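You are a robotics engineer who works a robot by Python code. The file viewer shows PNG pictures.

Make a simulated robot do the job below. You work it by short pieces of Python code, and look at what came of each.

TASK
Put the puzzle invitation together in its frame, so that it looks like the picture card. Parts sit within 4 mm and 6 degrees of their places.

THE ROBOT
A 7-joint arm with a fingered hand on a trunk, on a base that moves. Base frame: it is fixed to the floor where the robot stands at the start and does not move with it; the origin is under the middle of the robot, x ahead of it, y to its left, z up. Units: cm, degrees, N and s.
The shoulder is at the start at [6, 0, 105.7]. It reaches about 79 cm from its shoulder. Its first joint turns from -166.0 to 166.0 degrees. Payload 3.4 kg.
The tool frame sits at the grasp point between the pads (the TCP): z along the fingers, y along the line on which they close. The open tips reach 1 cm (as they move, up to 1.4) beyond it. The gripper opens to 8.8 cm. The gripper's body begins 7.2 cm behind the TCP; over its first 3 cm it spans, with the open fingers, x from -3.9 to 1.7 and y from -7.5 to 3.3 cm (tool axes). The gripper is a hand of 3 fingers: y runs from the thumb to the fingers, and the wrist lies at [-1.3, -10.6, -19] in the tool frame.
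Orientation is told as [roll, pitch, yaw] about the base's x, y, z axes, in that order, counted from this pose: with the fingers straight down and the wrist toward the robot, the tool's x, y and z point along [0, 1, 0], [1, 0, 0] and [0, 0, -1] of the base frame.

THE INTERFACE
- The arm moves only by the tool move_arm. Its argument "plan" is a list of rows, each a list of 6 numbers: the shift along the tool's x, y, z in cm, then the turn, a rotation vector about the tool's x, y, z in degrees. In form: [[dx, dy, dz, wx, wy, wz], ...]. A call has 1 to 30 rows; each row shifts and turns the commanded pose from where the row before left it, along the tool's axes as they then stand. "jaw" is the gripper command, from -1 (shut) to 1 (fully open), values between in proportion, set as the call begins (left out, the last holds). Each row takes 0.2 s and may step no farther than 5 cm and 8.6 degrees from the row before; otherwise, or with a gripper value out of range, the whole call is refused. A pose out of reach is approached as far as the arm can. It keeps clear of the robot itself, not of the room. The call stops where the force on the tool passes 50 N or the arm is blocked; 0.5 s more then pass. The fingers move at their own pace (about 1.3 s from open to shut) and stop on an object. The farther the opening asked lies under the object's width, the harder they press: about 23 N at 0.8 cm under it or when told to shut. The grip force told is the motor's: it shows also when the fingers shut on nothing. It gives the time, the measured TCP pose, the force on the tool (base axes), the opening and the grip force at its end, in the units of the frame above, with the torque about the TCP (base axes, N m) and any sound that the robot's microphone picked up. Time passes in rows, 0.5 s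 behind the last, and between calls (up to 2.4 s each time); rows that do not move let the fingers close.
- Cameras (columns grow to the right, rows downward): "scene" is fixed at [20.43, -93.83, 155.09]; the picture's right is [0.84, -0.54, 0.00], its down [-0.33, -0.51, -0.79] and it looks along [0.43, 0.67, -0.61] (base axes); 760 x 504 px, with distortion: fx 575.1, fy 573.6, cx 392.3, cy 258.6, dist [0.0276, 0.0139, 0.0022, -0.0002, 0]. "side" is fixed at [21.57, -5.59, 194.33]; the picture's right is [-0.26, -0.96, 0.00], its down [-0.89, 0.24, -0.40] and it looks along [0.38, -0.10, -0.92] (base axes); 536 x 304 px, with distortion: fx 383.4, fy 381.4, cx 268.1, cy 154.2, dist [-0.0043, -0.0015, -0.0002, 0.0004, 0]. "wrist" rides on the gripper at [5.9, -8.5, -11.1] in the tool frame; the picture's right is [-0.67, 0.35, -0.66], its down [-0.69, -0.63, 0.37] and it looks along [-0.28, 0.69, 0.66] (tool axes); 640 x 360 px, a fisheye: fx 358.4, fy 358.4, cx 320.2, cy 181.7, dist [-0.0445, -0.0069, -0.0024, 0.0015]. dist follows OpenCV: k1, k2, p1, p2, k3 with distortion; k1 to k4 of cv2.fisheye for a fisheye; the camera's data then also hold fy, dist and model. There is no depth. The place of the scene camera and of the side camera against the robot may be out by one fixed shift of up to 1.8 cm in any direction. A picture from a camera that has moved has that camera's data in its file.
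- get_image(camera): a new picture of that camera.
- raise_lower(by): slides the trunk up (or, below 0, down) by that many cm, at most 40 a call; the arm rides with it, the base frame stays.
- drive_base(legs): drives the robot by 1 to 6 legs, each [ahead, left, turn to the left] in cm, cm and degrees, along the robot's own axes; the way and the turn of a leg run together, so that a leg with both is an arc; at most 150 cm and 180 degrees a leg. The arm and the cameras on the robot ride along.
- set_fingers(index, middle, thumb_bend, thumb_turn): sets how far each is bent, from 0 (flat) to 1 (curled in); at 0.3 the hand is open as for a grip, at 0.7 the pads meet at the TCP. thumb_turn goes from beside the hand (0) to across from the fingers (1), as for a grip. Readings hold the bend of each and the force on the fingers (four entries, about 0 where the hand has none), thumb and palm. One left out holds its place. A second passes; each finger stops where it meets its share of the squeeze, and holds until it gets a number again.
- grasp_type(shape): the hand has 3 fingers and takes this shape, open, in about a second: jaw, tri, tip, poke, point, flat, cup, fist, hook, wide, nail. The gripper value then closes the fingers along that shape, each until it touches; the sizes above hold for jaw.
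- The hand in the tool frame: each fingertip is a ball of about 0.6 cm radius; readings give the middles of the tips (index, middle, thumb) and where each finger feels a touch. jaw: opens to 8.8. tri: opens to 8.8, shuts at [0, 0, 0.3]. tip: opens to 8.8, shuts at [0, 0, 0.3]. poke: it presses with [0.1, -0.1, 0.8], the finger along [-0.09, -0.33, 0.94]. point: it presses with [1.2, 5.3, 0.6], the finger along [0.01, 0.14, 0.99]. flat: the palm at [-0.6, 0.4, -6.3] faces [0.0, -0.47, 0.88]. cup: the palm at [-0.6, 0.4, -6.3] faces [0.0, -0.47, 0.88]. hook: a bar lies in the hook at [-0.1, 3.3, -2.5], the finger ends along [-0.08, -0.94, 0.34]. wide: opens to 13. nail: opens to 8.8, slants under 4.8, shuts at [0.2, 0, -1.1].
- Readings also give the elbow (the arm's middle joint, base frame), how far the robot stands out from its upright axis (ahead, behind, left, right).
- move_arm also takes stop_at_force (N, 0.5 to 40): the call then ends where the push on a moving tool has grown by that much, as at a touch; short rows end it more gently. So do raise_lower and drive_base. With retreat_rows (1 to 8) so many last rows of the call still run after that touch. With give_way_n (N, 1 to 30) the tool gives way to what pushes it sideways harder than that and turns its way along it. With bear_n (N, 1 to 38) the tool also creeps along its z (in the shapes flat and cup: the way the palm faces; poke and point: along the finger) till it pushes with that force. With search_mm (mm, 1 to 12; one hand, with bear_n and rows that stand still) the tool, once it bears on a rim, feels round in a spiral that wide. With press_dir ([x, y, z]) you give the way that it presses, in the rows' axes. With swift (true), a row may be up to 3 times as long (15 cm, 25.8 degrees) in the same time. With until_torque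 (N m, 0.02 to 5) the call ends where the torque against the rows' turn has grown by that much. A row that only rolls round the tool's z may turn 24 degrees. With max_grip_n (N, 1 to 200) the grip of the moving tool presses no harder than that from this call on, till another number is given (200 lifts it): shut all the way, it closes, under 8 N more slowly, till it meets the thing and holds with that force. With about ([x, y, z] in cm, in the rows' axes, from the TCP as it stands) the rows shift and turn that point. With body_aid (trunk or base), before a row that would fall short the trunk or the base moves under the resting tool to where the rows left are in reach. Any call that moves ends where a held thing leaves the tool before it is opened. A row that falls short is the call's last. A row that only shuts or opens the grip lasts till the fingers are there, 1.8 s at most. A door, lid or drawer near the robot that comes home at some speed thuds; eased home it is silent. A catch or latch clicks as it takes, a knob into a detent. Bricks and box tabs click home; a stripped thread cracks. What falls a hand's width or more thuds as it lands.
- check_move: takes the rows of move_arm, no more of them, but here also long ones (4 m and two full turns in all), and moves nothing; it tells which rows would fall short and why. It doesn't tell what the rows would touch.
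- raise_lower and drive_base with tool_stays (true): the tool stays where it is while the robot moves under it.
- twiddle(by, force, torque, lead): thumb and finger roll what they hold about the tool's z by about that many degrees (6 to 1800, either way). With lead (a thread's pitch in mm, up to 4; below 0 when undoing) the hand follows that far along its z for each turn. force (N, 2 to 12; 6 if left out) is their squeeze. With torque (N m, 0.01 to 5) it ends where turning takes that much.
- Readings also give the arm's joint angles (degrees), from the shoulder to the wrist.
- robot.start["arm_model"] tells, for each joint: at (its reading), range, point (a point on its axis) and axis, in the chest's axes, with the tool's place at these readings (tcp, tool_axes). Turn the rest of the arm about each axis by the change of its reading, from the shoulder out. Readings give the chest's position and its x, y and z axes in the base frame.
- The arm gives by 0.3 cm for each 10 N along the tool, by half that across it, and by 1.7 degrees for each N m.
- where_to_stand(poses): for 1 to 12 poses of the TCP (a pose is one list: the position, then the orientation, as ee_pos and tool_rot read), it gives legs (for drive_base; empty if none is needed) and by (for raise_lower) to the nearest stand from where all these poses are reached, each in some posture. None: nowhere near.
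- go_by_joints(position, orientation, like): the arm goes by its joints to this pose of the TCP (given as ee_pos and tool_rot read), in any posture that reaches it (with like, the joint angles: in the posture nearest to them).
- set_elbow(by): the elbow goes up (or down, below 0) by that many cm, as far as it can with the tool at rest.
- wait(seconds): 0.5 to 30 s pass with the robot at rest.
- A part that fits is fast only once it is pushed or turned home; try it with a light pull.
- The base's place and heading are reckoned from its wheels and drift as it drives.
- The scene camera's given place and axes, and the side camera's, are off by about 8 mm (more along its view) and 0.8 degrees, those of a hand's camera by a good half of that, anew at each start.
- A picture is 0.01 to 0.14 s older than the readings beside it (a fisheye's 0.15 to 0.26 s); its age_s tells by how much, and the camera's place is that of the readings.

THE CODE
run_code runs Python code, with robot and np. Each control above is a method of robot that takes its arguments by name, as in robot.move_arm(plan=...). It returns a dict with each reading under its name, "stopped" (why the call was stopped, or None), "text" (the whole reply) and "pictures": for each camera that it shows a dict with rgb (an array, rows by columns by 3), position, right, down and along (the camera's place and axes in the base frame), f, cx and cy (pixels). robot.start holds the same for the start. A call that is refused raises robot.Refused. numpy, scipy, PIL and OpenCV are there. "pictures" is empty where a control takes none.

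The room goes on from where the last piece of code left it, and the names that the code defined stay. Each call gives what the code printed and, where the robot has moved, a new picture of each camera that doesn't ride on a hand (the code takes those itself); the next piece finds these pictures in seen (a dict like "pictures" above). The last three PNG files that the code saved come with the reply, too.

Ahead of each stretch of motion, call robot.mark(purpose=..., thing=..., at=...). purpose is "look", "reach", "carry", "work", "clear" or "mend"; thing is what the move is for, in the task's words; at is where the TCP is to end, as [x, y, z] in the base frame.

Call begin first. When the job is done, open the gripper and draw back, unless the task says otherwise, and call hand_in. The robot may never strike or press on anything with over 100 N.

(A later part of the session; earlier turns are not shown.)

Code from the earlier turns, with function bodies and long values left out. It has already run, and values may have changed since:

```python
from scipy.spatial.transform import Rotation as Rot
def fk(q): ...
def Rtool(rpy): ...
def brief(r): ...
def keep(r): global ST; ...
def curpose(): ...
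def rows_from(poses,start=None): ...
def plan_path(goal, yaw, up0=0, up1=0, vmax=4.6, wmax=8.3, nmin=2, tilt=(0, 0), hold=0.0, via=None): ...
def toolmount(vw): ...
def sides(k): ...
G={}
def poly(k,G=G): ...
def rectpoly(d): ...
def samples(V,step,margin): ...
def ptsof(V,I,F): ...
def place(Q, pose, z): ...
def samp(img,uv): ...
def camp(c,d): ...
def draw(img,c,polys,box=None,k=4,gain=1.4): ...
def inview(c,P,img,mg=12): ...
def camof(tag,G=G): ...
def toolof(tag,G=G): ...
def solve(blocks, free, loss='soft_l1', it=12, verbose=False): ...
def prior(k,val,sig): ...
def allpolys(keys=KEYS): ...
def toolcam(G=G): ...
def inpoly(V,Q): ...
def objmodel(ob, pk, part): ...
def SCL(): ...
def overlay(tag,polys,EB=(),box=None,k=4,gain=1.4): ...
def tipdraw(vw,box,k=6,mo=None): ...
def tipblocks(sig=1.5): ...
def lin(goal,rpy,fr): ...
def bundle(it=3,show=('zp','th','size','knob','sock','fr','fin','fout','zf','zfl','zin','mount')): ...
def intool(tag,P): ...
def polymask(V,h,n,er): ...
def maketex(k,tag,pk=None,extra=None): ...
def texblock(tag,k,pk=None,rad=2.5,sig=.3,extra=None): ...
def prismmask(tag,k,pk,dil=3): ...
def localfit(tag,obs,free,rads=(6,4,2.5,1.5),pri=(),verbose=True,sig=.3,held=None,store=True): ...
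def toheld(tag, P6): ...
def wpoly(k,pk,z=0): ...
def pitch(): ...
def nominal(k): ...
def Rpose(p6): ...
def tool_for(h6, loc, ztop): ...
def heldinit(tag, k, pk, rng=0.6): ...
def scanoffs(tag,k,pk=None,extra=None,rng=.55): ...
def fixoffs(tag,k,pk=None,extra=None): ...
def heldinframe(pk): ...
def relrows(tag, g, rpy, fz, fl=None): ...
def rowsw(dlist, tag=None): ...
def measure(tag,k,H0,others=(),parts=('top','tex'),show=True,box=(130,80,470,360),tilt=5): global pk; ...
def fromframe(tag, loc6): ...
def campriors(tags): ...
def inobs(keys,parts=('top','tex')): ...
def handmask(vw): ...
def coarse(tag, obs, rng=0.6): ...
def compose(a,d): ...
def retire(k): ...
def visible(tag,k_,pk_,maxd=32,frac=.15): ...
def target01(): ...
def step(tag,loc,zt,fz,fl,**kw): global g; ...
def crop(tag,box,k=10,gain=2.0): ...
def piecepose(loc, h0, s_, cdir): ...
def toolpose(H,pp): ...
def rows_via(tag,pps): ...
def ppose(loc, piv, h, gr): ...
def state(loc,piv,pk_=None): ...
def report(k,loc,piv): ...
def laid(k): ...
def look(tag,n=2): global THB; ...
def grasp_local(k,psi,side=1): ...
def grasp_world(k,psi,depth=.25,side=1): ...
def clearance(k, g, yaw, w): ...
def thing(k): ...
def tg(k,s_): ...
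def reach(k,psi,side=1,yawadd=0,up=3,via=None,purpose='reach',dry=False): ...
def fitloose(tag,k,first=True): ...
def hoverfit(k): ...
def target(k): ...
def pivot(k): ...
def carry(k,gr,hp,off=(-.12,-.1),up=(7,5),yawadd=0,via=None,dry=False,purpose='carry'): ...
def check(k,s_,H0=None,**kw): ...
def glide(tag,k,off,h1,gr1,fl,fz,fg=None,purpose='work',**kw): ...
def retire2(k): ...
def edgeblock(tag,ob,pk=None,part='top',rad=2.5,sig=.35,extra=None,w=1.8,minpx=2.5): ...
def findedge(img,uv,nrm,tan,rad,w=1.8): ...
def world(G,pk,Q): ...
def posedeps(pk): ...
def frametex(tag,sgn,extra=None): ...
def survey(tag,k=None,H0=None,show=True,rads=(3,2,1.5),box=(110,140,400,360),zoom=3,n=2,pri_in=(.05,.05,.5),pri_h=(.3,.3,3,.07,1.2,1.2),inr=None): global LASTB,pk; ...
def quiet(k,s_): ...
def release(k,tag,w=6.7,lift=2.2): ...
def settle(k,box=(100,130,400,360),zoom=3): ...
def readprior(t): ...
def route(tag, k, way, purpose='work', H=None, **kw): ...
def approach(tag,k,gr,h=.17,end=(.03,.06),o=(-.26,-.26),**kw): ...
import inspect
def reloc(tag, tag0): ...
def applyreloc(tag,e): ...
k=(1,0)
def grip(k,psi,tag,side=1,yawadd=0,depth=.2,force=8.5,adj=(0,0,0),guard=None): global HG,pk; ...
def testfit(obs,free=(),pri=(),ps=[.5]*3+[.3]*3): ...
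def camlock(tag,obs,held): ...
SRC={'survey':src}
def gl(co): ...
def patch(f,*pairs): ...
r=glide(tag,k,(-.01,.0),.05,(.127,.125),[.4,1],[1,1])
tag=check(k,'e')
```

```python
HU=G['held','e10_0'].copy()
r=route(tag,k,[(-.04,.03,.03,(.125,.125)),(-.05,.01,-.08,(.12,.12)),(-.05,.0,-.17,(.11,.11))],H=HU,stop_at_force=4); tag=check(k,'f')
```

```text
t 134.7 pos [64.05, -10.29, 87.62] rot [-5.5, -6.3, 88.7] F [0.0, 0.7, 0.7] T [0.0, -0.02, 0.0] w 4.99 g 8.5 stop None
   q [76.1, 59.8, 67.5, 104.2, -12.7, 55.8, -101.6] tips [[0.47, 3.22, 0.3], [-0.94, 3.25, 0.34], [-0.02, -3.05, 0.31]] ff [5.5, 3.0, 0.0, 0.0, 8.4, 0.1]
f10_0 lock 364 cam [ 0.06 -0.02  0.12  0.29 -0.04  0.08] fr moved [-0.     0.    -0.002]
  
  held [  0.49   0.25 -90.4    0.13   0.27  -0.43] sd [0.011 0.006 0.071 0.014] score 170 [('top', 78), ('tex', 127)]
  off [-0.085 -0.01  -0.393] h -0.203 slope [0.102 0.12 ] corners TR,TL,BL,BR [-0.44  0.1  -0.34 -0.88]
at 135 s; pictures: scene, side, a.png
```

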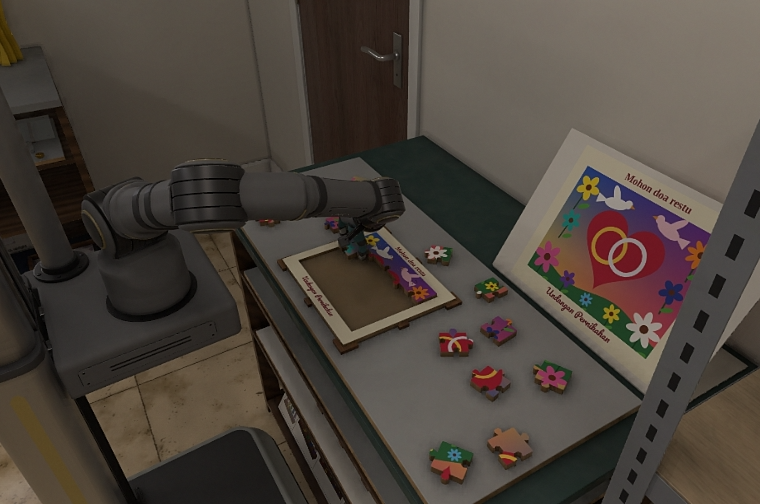

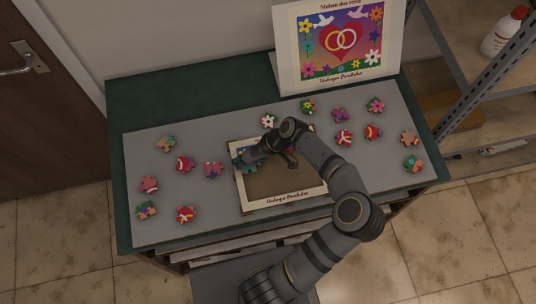

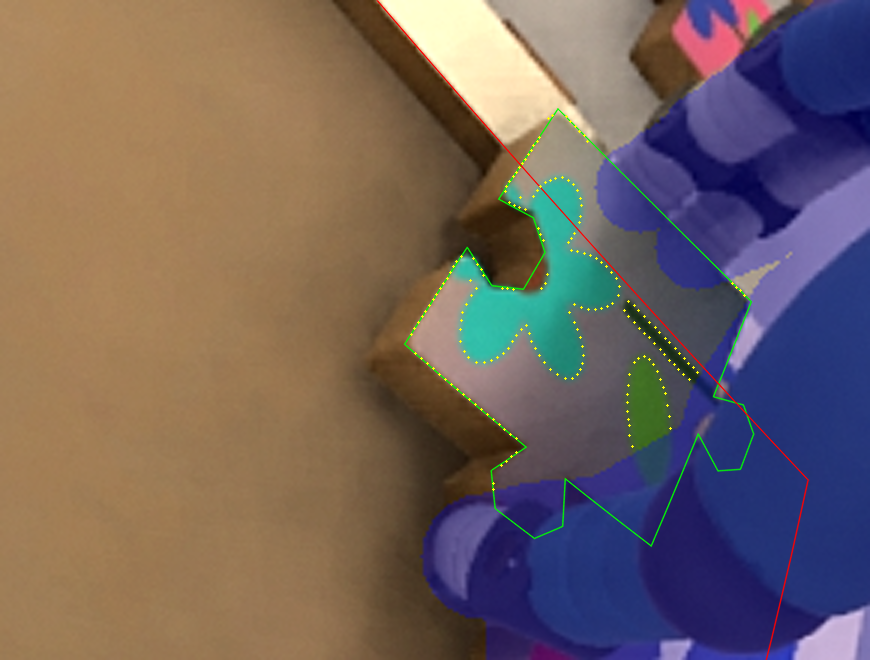

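```python
r=glide(tag,k,(-.06,-.01),-.42,(.05,.04),[.5,1,1],[.4,.75,1],[.4,.75,1],stop_at_force=4); tag=check(k,'f')
d_,h_,gr_=state(target(k),pivot(k))
if h_<-.3 and abs(d_[1])<.1: tag=release(k,tag)
```

```text
t 135.8 pos [64.26, -10.26, 87.65] rot [-2.0, -1.6, 88.3] F [0.3, -0.2, -0.2] T [0.03, 0.01, -0.01] w 4.99 g 8.7 stop None
   q [71.8, 56.5, 65.4, 102.7, -14.0, 57.0, -96.9] tips [[0.47, 3.22, 0.3], [-0.94, 3.25, 0.34], [-0.02, -3.05, 0.31]] ff [5.5, 2.9, 0.0, 0.1, 8.3, 0.1]
f10_1 lock 398 cam [ 0.07  0.03  0.01  0.2  -0.02  0.12] fr moved [ 0.     0.001 -0.001]
  
  held [  0.48   0.24 -90.36   0.15   0.48   0.4 ] sd [0.011 0.006 0.07  0.014] score 175 [('top', 82), ('tex', 127)]
  off [-0.022 -0.033 -0.002] h -0.5 slope [0.028 0.04 ] corners TR,TL,BL,BR [-0.58 -0.4  -0.52 -0.7 ]
t 138.4 pos [64.27, -10.32, 89.88] rot [-0.4, 0.3, 88.4] F [-0.9, -0.3, 0.3] T [0.05, 0.04, -0.01] w 6.72 g 0.0 stop None
   q [71.0, 53.0, 66.7, 101.6, -13.0, 60.3, -94.2] tips [[0.45, 3.9, 0.3], [-0.87, 3.95, 0.4], [0.0, -3.97, 0.27]] ff [0.0, 0.0, 0.0, 0.1, 0.0, 0.1]
r10_0 lock 440 cam [-0.04  0.1  -0.07  0.38 -0.02  0.09] fr moved [-0.002  0.002  0.004]
  (0, 0) [-0.01 -0.02  0.07]*
  held [  0.48   0.14 -90.82  -2.66   0.21   0.67] sd [0.009 0.006 0.066 0.015] score 219 [('top', 126), ('tex', 138)]
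  top corners over laid level [-0.05 -0.03 -0.02 -0.04] off nominal [-0.01  0.01 -0.38]
  LAID
at 138 s; pictures: scene, side, a.png
```

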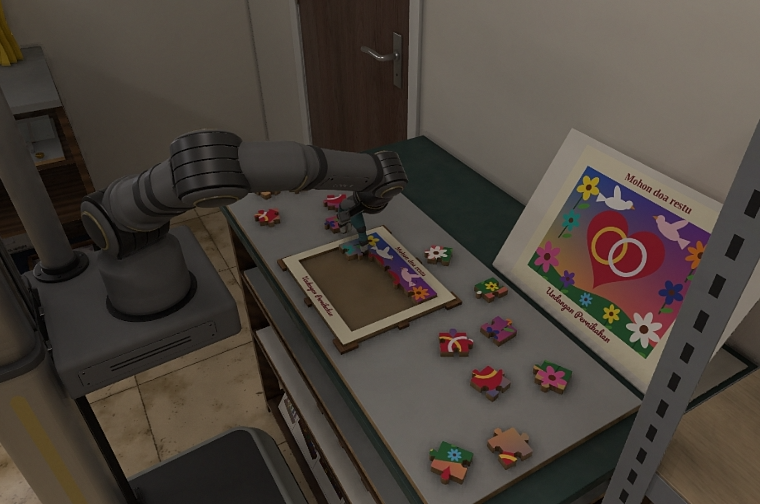

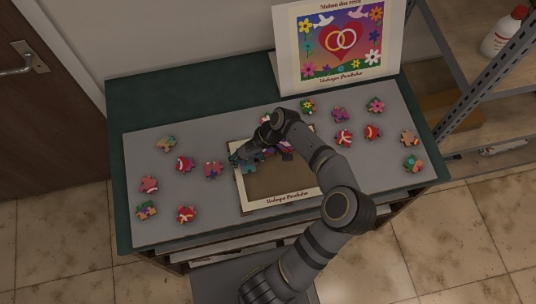

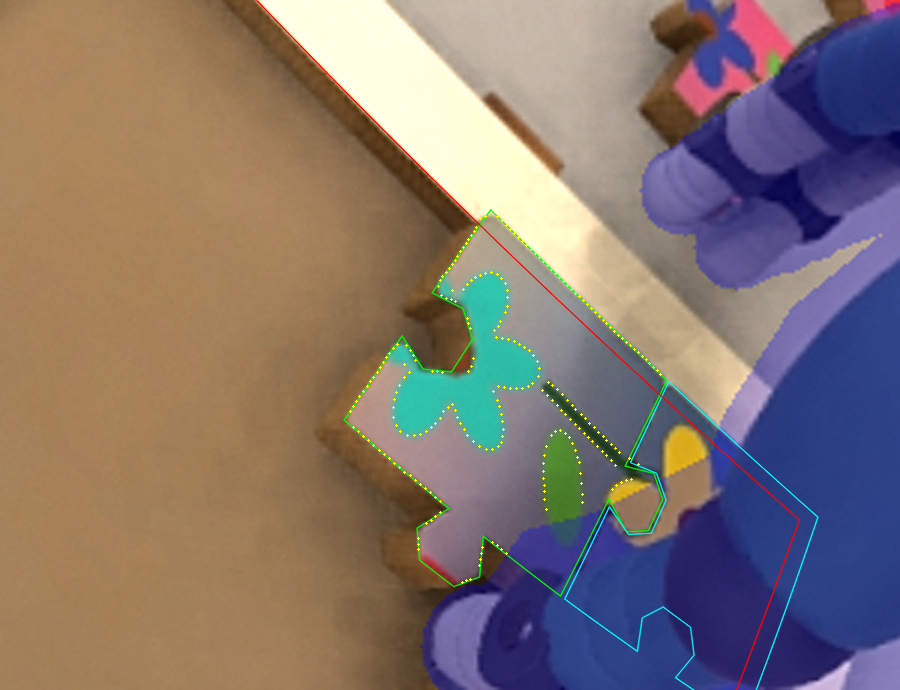

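```python
k=(1,1); ok=reach(k,90,up=4); print(ST['elbow'])
if ok: tag=hoverfit(k)
```

```text
to [ 65.06 -50.54  89.22] -77.6 rows 24 room [4.44 4.43 2.46]
t 143.3 pos [65.09, -50.36, 89.17] rot [-0.2, 0.4, -77.4] F [-0.5, 0.8, 0.1] T [-0.02, 0.01, 0.0] w 6.96 g 0.1 stop None
   q [29.2, 48.3, -23.5, 75.2, -7.5, 28.8, 42.1] tips [[0.53, 3.95, 0.31], [-0.9, 4.02, 0.44], [-0.01, -4.14, 0.32]] ff [0.0, 0.0, 0.0, 0.0, 0.1, 0.1]
[44.45, -17.61, 120.84]
coarse [ 3.4  -0.    0.05]
offsets {('h', 0, 1): (0.45, 0.37, 2.35), ('v', 1, 0): (0.2, 0.19, 2.29), ('h', 1, 1): (-0.05, 0.01, 2.62), ('v', 1, 1): (0.33, 0.31, 3.04)}
rms 0.5855309824903694 n 461 it 3
cam [ 0.01  0.11  0.14  0.1  -0.13  0.06] piece [  65.28  -50.78 -169.35] with [(1, 1), (1, 4), (3, 0)]
tex 85
at 143 s; pictures: scene, side, a.png
```

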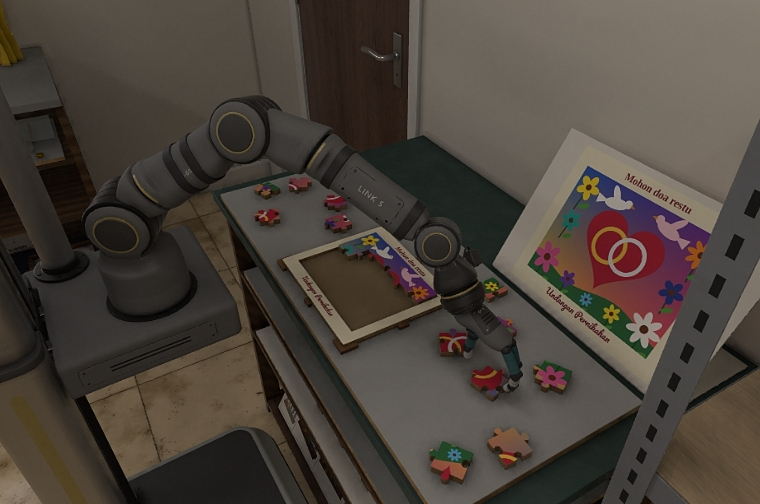

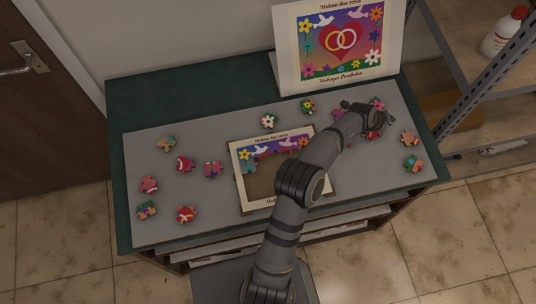

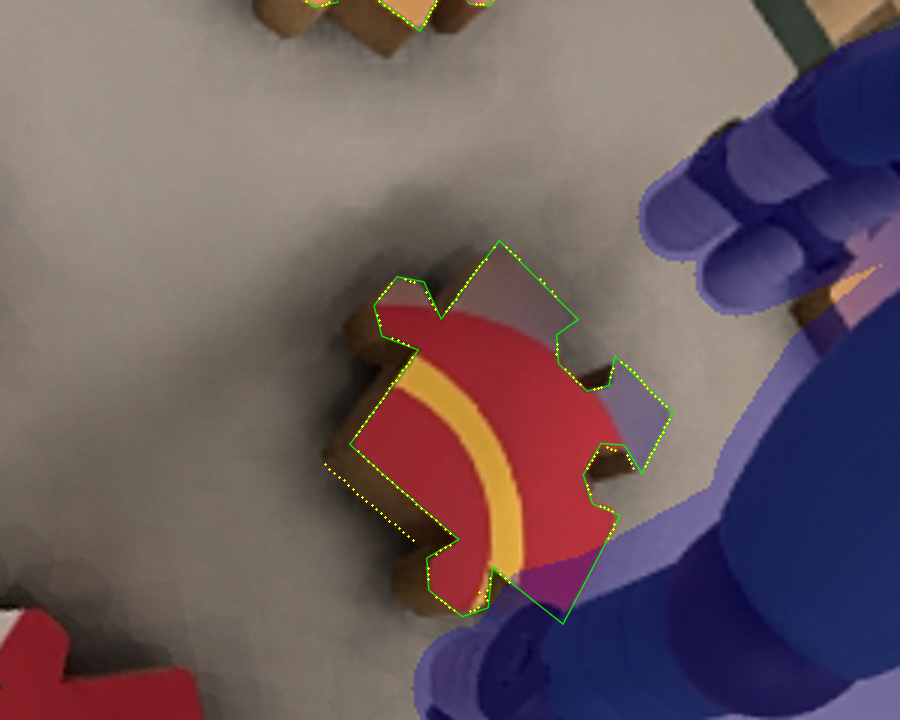

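```python
ok=grip(k,90,tag,depth=.2); print(ok)
```

```text
t 144.6 pos [64.96, -50.79, 86.51] rot [-0.2, -0.1, -77.8] F [-0.1, 0.1, 0.0] T [0.03, -0.01, 0.01] w 6.96 g 0.0 stop None
   q [28.6, 51.8, -24.6, 75.4, -7.4, 25.2, 44.3] tips [[0.53, 3.95, 0.31], [-0.9, 4.02, 0.44], [-0.01, -4.14, 0.32]] ff [0.1, 0.1, 0.0, 0.1, 0.0, 0.0]
to go [ 0.076 -0.076 -0.098]
t 146.5 pos [64.96, -50.78, 86.51] rot [-0.2, -0.1, -77.8] F [-0.1, 0.0, 0.5] T [-0.03, -0.02, -0.01] w 4.94 g 8.9 stop None
   q [28.6, 51.8, -24.6, 75.4, -7.4, 25.3, 44.3] tips [[0.49, 2.85, 0.26], [-1.07, 2.85, 0.34], [-0.01, -3.34, 0.26]] ff [5.3, 2.9, 0.1, 0.0, 8.3, 0.0]
  touch [[0.53, 2.46, 0.3], [-0.93, 2.52, 0.38], [0.0, -3.03, 0.19]]
held [  0.22   0.18 -91.72   0.19  -0.45  -0.79] depth [0.45 0.53 0.45] score 171
True
at 147 s; pictures: scene, side, a.png
```

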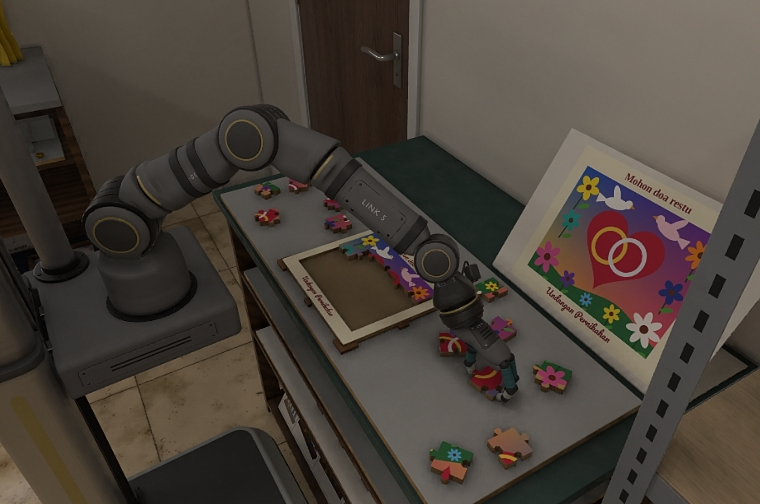

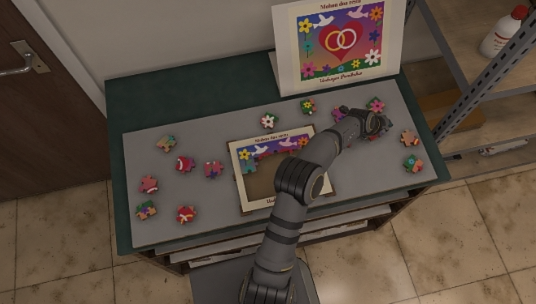

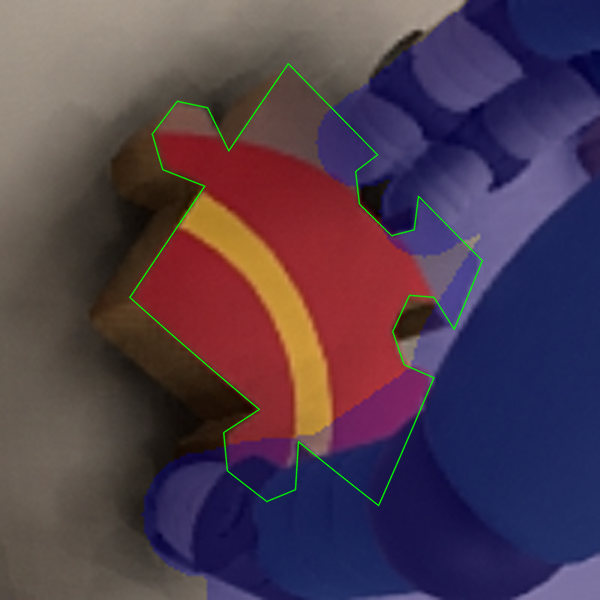

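```python
g1=[.13,.13]
ok=carry(k,g1,1.0,off=(-.3,-.3),up=(7,5))
if ok: tag=check(k,'c',H0=HG,box=(0,0,640,360),zoom=2)
```

```text
to [ 63.67 -14.85  88.8 ] [-6.9 -7.7 90.3] rows 25 7.91
t 151.8 pos [63.6, -14.69, 88.77] rot [-7.1, -7.4, 90.4] F [0.7, -0.4, -1.0] T [0.01, 0.02, -0.06] w 4.88 g 8.5 stop None
   q [83.4, 69.7, 75.6, 99.2, -23.9, 65.7, -99.4] tips [[0.49, 2.85, 0.26], [-0.91, 2.82, 0.28], [-0.01, -3.34, 0.26]] ff [5.3, 2.7, 0.0, 0.0, 7.9, 0.0]
c11_0 lock 457 cam [-0.01  0.    0.02  0.04  0.07  0.07] fr moved [0. 0. 0.]
  (0, 0) [-0.01 -0.02  0.07]  (0, 1) [ 0.05  0.09 -0.09]  (1, 0) [-0.05 -0.05 -0.52]*
  held [  0.19   0.19 -91.03   0.16  -0.84   0.71] sd [0.009 0.004 0.072 0.011] score 184 [('top', 106), ('tex', 83), ('bot', 36)]
  off [-0.375 -0.153  0.621] h 0.884 slope [0.107 0.118] corners TR,TL,BL,BR [0.55 1.08 0.62 0.09]
at 152 s; pictures: scene, side, a.png
```

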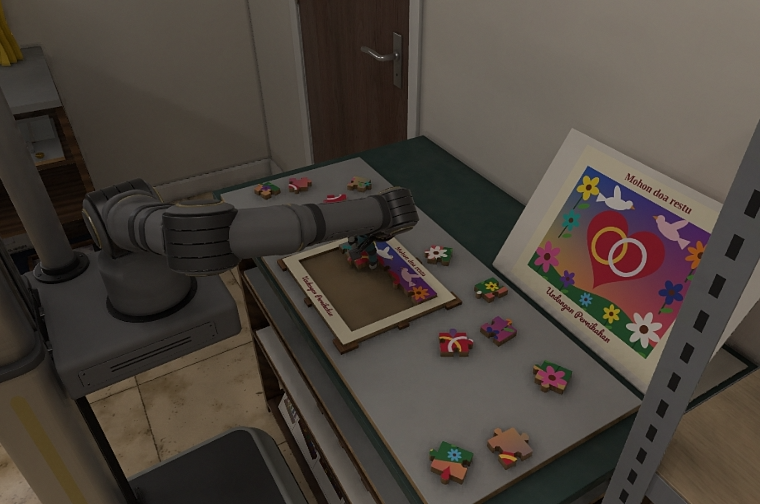

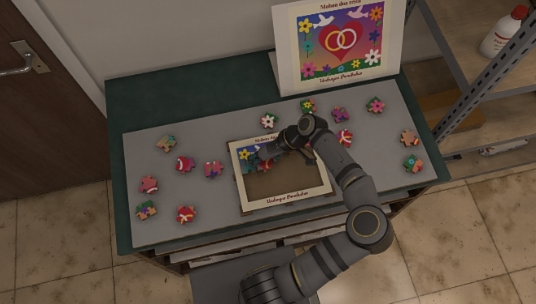

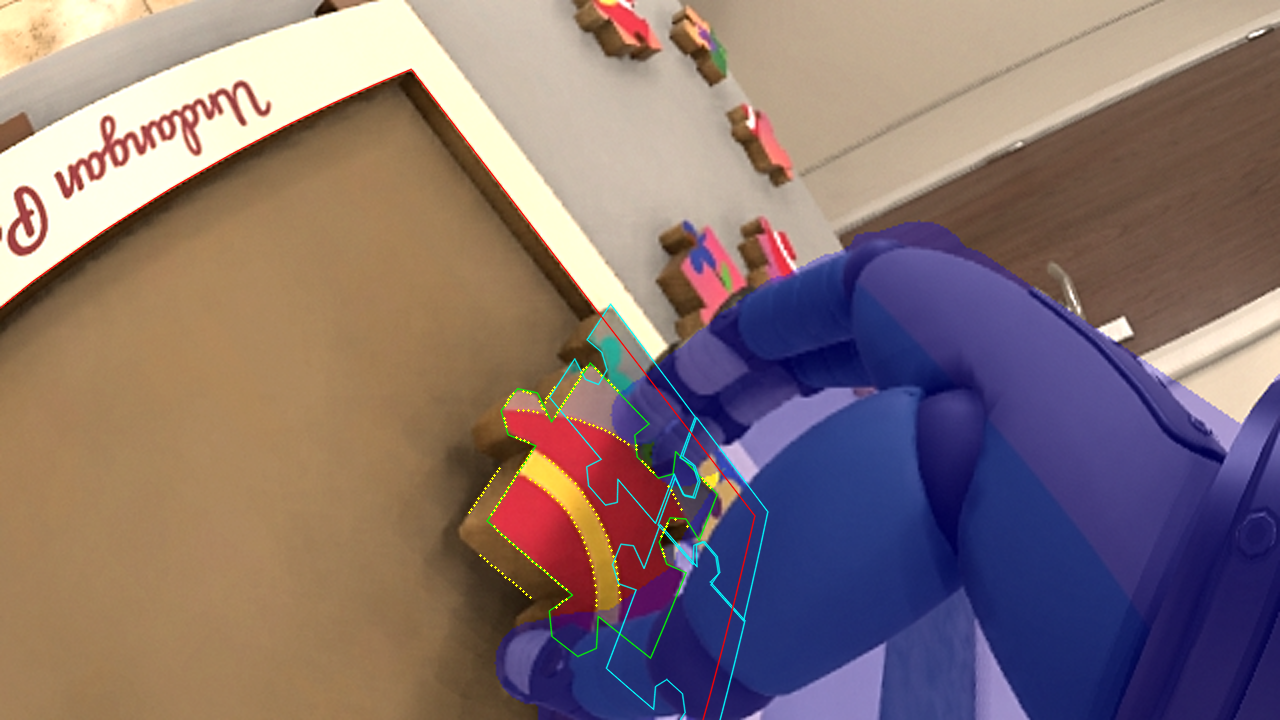

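```python
G['in',(0,1)][0]-=.04
print(target(k)-nominal(k))
r=approach(tag,k,g1,h=.17,end=(.03,.0),o=(-.26,-.18)); tag=check(k,'d')
```

```text
[-0.03353085  0.02686007 -0.15177821]
t 153.1 pos [63.94, -14.66, 87.84] rot [-8.5, -7.9, 89.6] F [0.2, 0.4, -0.3] T [-0.02, -0.02, 0.01] w 4.88 g 7.9 stop None
   q [84.0, 70.8, 75.1, 100.0, -24.4, 63.3, -100.3] tips [[0.49, 2.85, 0.26], [-0.91, 2.82, 0.28], [-0.01, -3.34, 0.26]] ff [5.3, 2.6, 0.0, 0.1, 8.0, 0.1]
d11_0 lock 432 cam [0.01 0.04 0.01 0.06 0.07 0.12] fr moved [0. 0. 0.]
  (0, 1) [ 0.01  0.09 -0.09]  (1, 0) [-0.07 -0.06 -0.45]
  held [  0.19   0.19 -91.04   0.16  -0.77   0.7 ] sd [0.01  0.005 0.076 0.013] score 155 [('top', 107), ('tex', 83)]
  off [-0.028 -0.033 -0.426] h 0.039 slope [0.131 0.13 ] corners TR,TL,BL,BR [-0.31  0.28 -0.29 -0.87]
at 153 s; pictures: scene, side, a.png
```

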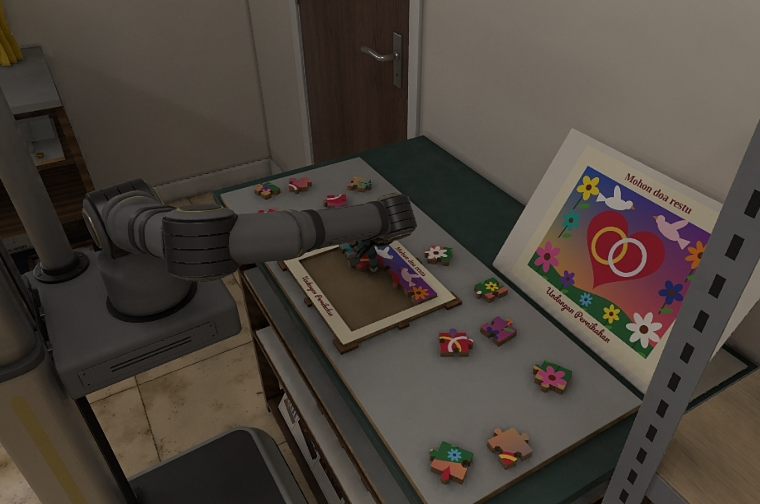

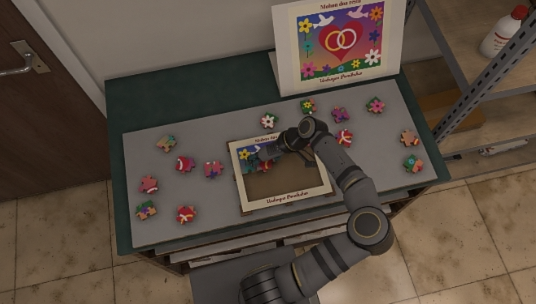

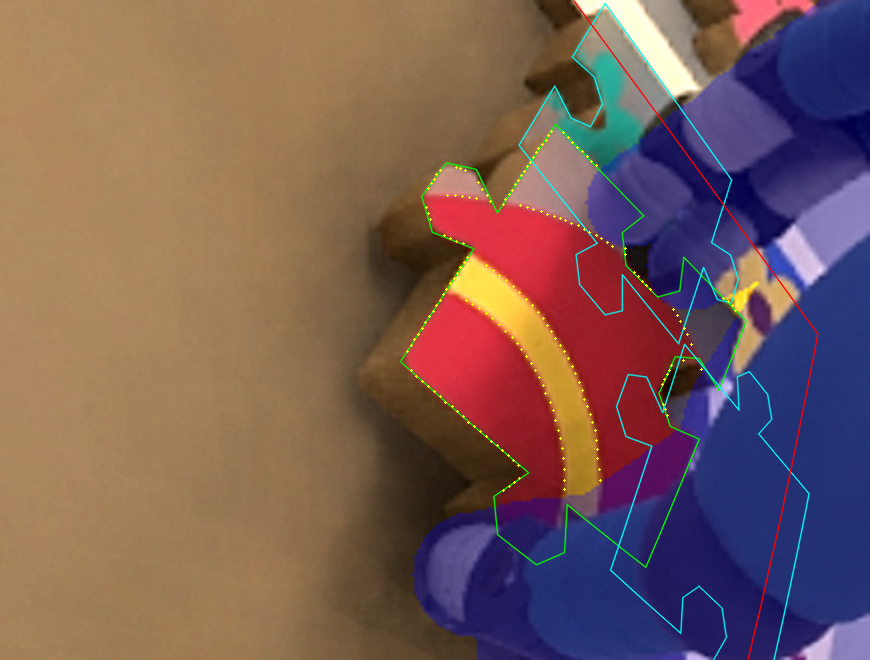

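```python
r=glide(tag,k,(-.01,-.01),-.2,(.08,.1),[.6,1,1],[.4,.75,1],[.2,.6,1],stop_at_force=3); tag=check(k,'f')
```

```text
t 154.8 pos [64.1, -14.45, 87.87] rot [-5.2, -6.6, 89.0] F [0.0, -1.2, 3.1] T [0.08, 0.0, 0.0] w 4.88 g 7.9 stop None
   q [81.0, 69.6, 73.9, 97.8, -24.3, 65.1, -97.7] tips [[0.49, 2.85, 0.26], [-0.91, 2.82, 0.28], [-0.01, -3.34, 0.26]] ff [7.8, 2.6, 0.0, 0.1, 8.0, 0.1]
f11_0 lock 428 cam [-0.01 -0.06 -0.01  0.05  0.08  0.19] fr moved [0. 0. 0.]
  (0, 1) [ 0.01  0.09 -0.09]  (1, 0) [ 0.01 -0.05 -0.01]*
  held [  0.19   0.19 -90.95   0.16  -0.79   0.87] sd [0.011 0.005 0.078 0.013] score 150 [('top', 107), ('tex', 83)]
  off [ 0.076 -0.003 -0.3  ] h -0.09 slope [0.073 0.104] corners TR,TL,BL,BR [-0.41  0.06 -0.26 -0.73]
at 155 s; pictures: scene, side, a.png
```

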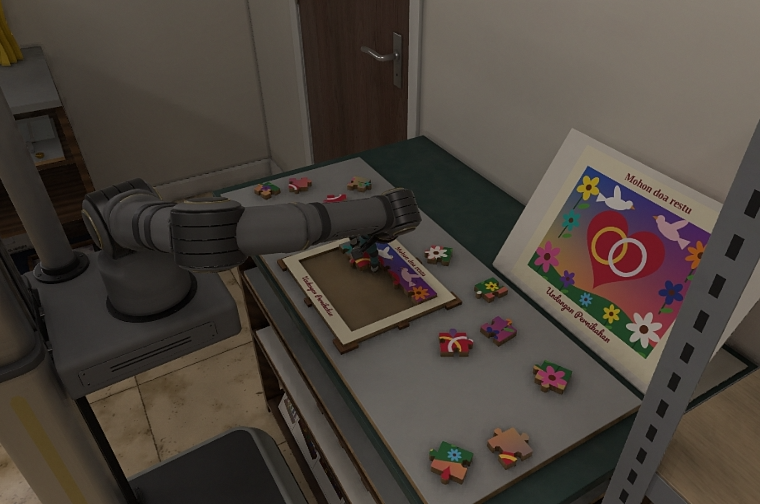

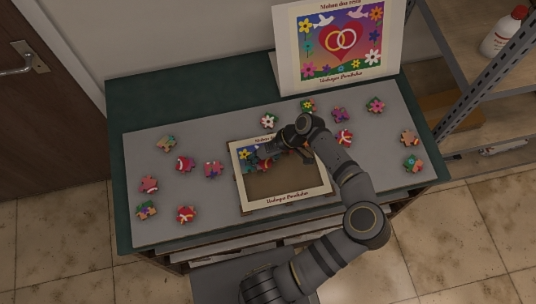

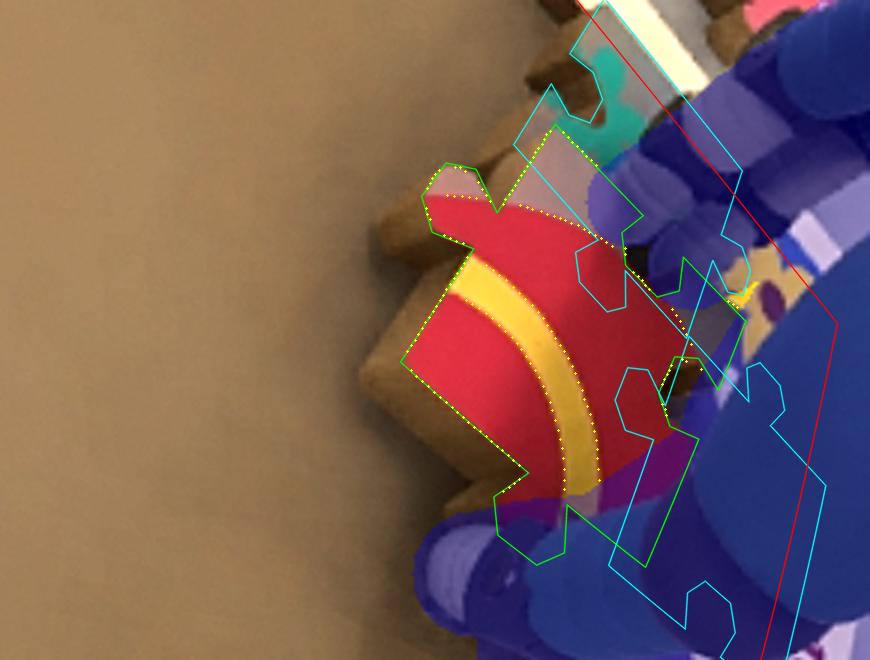

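```python
tag=release(k,tag)
```

```text
t 157.3 pos [64.06, -14.46, 89.84] rot [-0.2, 0.1, 89.3] F [1.2, 0.1, 0.2] T [0.01, -0.03, -0.01] w 6.61 g 0.0 stop None
   q [76.6, 63.0, 73.7, 96.2, -24.7, 68.9, -91.2] tips [[0.44, 3.91, 0.29], [-0.88, 3.97, 0.41], [0.01, -4.0, 0.14]] ff [0.0, 0.0, 0.0, 0.0, 0.0, 0.1]
r11_0 lock 621 cam [ 0.05  0.06 -0.14  0.69 -0.59  0.02] fr moved [0. 0. 0.]
  (0, 0) [ 0.01 -0.01  0.19]  (0, 1) [ 0.01  0.09 -0.09]  (1, 0) [ 0.05 -0.01  0.18]
  held [  0.05   0.19 -90.89  -2.5   -1.12   1.31] sd [0.011 0.006 0.098 0.017] score 143 [('top', 96), ('tex', 84)]
  top corners over laid level [ 0.04 -0.    0.04  0.09] off nominal [ 0.04 -0.05  0.32]
  LAID
at 157 s; pictures: scene, side, a.png
```

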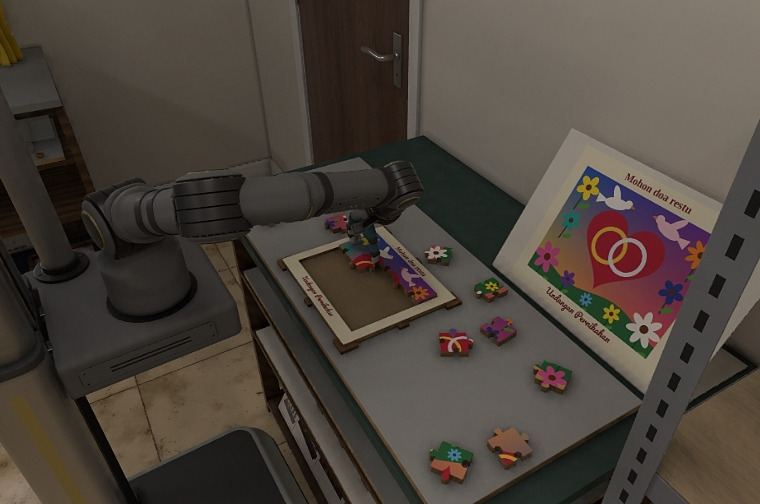

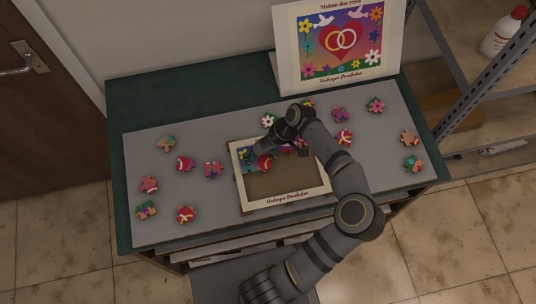

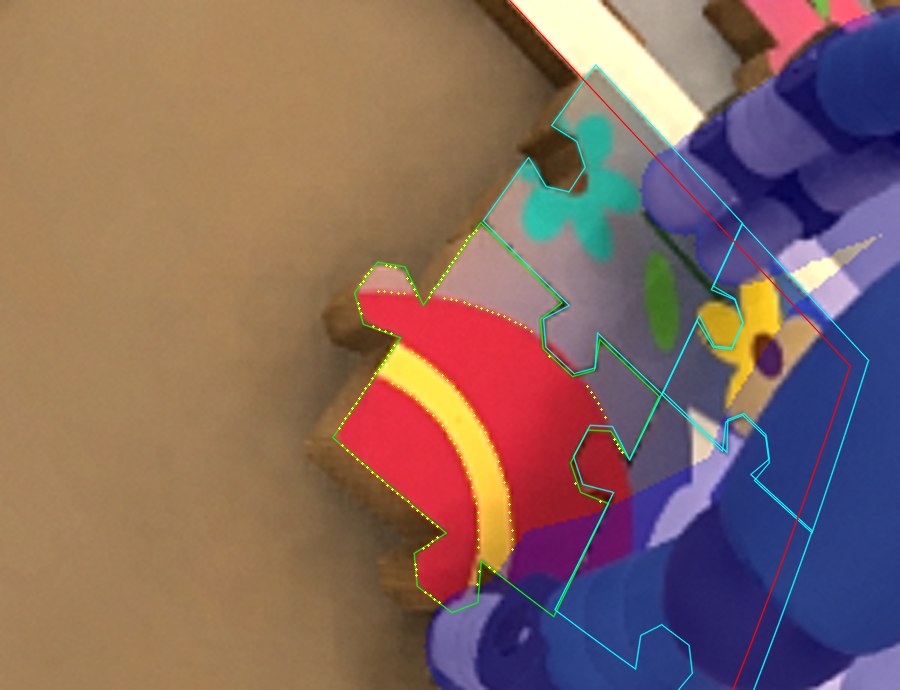

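```python
print([j['range'] for j in robot.start['arm_model']['joints']] if 'joints' in robot.start['arm_model'] else robot.start['arm_model'])
def drytest(k,psi,gr=(.1,.1),side=1,ya=0,yb=0):
    g_,yaw,w=grasp_world(k,psi,side=side); p0,R_=curpose(); y0=ST['tool_rot'][2]; yaw+=ya
    q_,a_,w=grasp_local(k,psi,side); pl=place(nominal(k)[:2]+q_,G['fr'],87.9); y2=G['fr'][2]+a_+yb
    Rt=Rot.from_rotvec([gr[1],-gr[0],0]).as_matrix()
    P=[(p0+(g_+[0,0,3]-p0)*t,Rtool([0,0,y0+(yaw-y0)*t])) for t in np.linspace(0,1,9)[1:]]+[(g_,Rtool([0,0,yaw]))]
    P+=[(g_+(pl-g_)*t+[0,0,3],Rtool([0,0,yaw+(y2-yaw)*t])) for t in np.linspace(0,1,9)]+[(pl,Rt@Rtool([0,0,y2]))]
    print(k,psi,'yaws',round(y0),round(yaw),round(y2),robot.check_move(plan=rows_from(P))['text'][:600])
k=(1,2)
drytest(k,180,yb=-360); drytest(k,180,ya=360); drytest(k,90)
```

```text
{'at': [16.6, -8.9, -56.44, 96.57, 28.47, 78.3, -76.84], 'range': [[-164.0, 164.0], [-84.0, 118.0], [-147.0, 147.0], [2.0, 147.0], [-164.0, 164.0], [-115.0, 115.0], [-172.0, 172.0]], 'point': [[6.08, -0.01, -15.32], [6.09, -0.01, 0.03], [4.94, 0.33, 7.75], [3.23, -2.13, 26.05], [5.83, -11.84, 29.16], [12.17, -31.97, 28.56], [16.38, -31.97, 22.96]], 'axis': [[-0.0009, 0.0001, -1.0], [0.2856, 0.9583, -0.0001], [-0.1474, 0.0441, 0.9881], [0.947, 0.2945, 0.1282], [0.3004, -0.9534, -0.0285], [0.7782, 0.2277, 0.5852], [0.6009, 0.0005, -0.7993]], 'slides': [False, False, False, False, False, False, False], 'tcp': [22.74, -30.69, 9.57], 'tool_axes': [[-0.0004, 1.0, 0.0003], [1.0, 0.0004, -0.0011], [-0.0011, 0.0003, -1.0]]}
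(1, 2) 180 yaws 89 -120 -180 every row is in reach
fingertips at the last pose, as now bent (base frame): [[60.2, -19.6, 87.3], [60.1, -18.2, 87.3], [68.1, -19.2, 88.2]]
(1, 2) 180 yaws 89 240 180 would fall short: row 5, 6, 7, 8, 9, 10, 11, 12, 13, 14, 15, 16, 17 (row 5: joint 6, 7 at its end (1 is at the shoulder); short by 3.2 cm and 18.0 degrees; another posture of the arm reaches the last pose; with body_aid the robot looks for a place from which the rows are in reach)
fingertips at the last pose, as now bent (base frame): [[60.2, -19.6, 87.3], [60.1, -18.2, 87.3], [68.1, -19.2, 88.2]]
(1, 2) 90 yaws 89 148 88 would fall short: row 6, 7, 8 (row 6: joint 6 at its end (1 is at the shoulder); short by 3.2 cm and 7.0 degrees; another posture of the arm reaches the last pose; with body_aid the robot looks for a place from which the rows are in reach)
fingertips at the last pose, as now bent (base frame): [[63.5, -15.2, 88.1], [64.9, -15.2, 88.2], [63.7, -23.1, 87.4]]
at 157 s; pictures: scene, side
```

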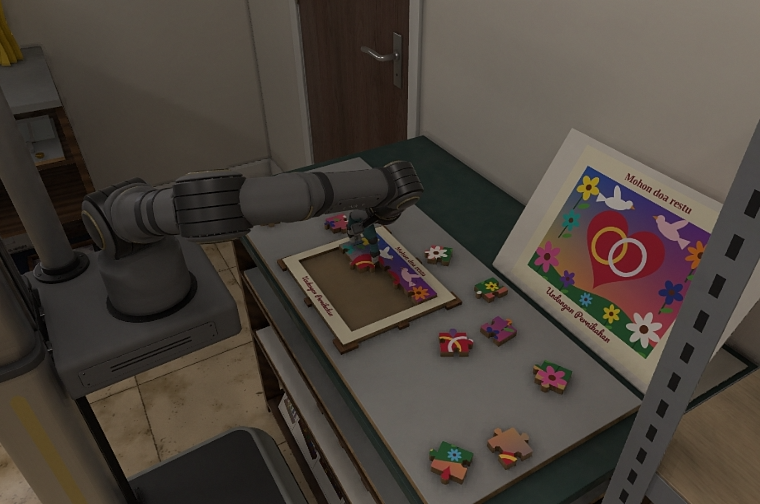

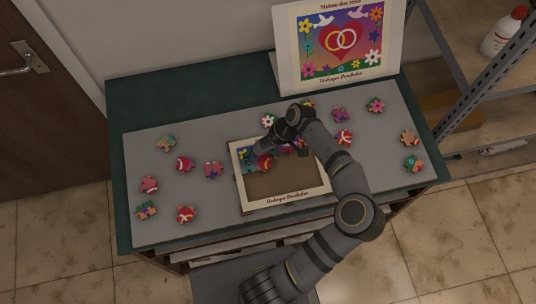

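```python
patch(plan_path,("goal=np.array(goal,float)\n","goal=np.array(goal,float)\n    if rp[2]>120 and ST['joint angles'][6]>60: rp[2]-=360\n    if rp[2]<-120 and ST['joint angles'][6]<-60: rp[2]+=360\n"))
patch(carry,("    rows=plan_path","    if rpy[2]>150: rpy[2]-=360\n    rows=plan_path"))
ok=reach(k,180,up=4); print(ST['elbow'])
if ok: tag=hoverfit(k)
```

```text
to [ 65.88 -41.07  89.22] -120.3 rows 29 room [6.92 8.12 3.62]
t 163.3 pos [65.81, -41.26, 89.1] rot [0.0, 0.2, -120.4] F [-0.7, 0.1, 0.6] T [-0.01, -0.02, 0.02] w 6.61 g 0.0 stop None
   q [17.0, 50.8, -21.8, 70.3, -22.8, 62.3, 99.9] tips [[0.44, 3.91, 0.29], [-0.88, 3.97, 0.41], [0.01, -4.0, 0.14]] ff [0.1, 0.0, 0.0, 0.0, 0.0, 0.1]
[47.24, -13.48, 119.73]
coarse [4.04 0.1  0.2 ]
offsets {('h', 1, 2): (-0.22, 0.53, 1.24), ('v', 1, 2): (0.01, 0.05, 2.61)}
rms 0.6738837748201603 n 428 it 2
cam [ 0.09  0.15 -0.01  0.05 -0.    0.06] piece [ 65.49 -41.15  58.16] with [(1, 2), (1, 4), (3, 0)]
tex 148
at 163 s; pictures: scene, side, a.png
```

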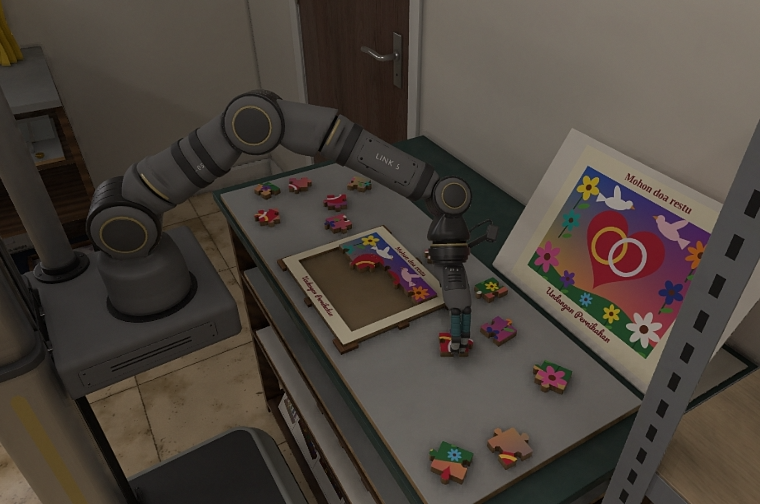

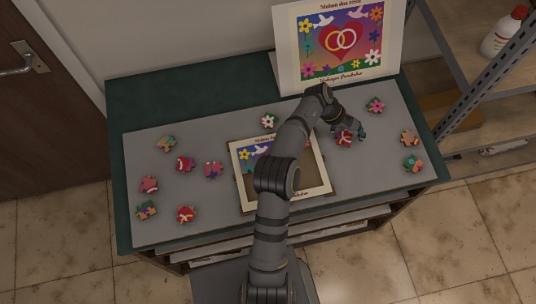

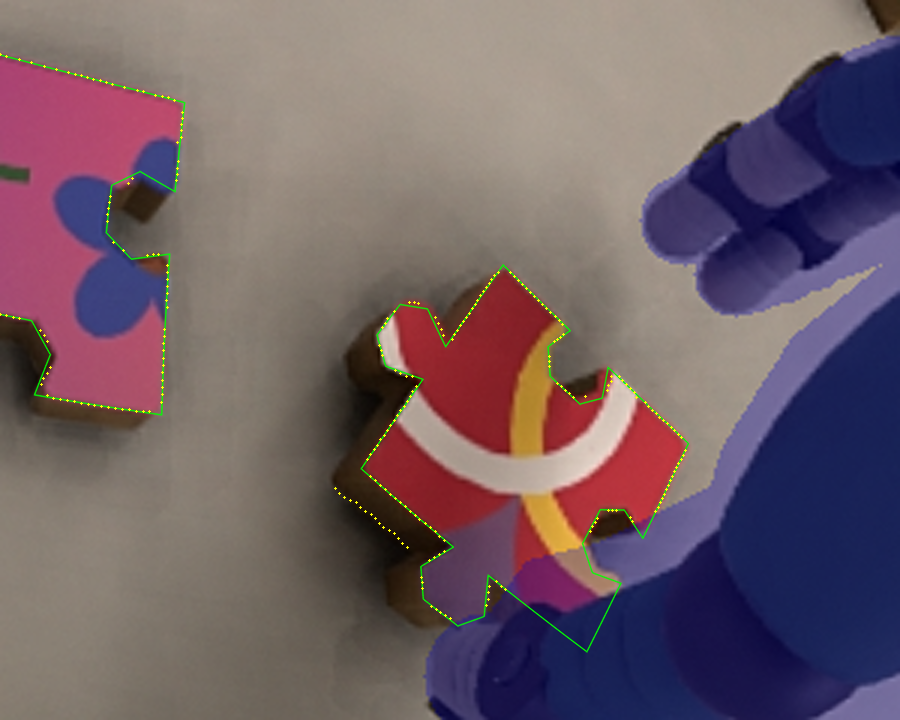

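```python
ok=grip(k,180,tag,depth=.12); print(ok)
g1=[.13,.13]
if ok: ok=carry(k,g1,1.0,off=(-.3,-.3),up=(7,5))
if ok: tag=check(k,'c',H0=HG,box=(0,0,640,360),zoom=2)
```

```text
t 165.0 pos [66.04, -41.11, 87.08] rot [-0.1, -0.3, -120.2] F [0.1, 0.1, 0.1] T [-0.01, 0.01, 0.02] w 6.61 g 0.0 stop None
   q [17.7, 53.4, -20.0, 69.9, -24.7, 61.0, 102.7] tips [[0.44, 3.91, 0.29], [-0.88, 3.97, 0.41], [0.01, -4.0, 0.14]] ff [0.0, 0.0, 0.0, 0.0, 0.1, 0.0]
to go [-0.106  0.153  0.125]
t 166.6 pos [65.8, -41.28, 86.98] rot [-0.1, -0.3, -120.2] F [-0.8, 0.2, -0.5] T [0.01, -0.01, -0.01] w 4.78 g 8.7 stop None
   q [17.8, 53.1, -20.1, 70.4, -24.8, 60.7, 102.6] tips [[0.49, 3.03, 0.33], [-0.97, 3.04, 0.41], [-0.04, -3.14, 0.23]] ff [5.4, 2.9, 0.1, 0.1, 8.1, 0.1]
  touch [[0.5, 2.63, 0.33], [-1.0, 2.65, 0.43], [0.05, -2.75, 0.15]]
held [  0.39  -0.34 178.56  -0.28   0.29   0.01] depth [ 0.05  0.13 -0.05] score 217
False
at 167 s; pictures: scene, side, a.png
```

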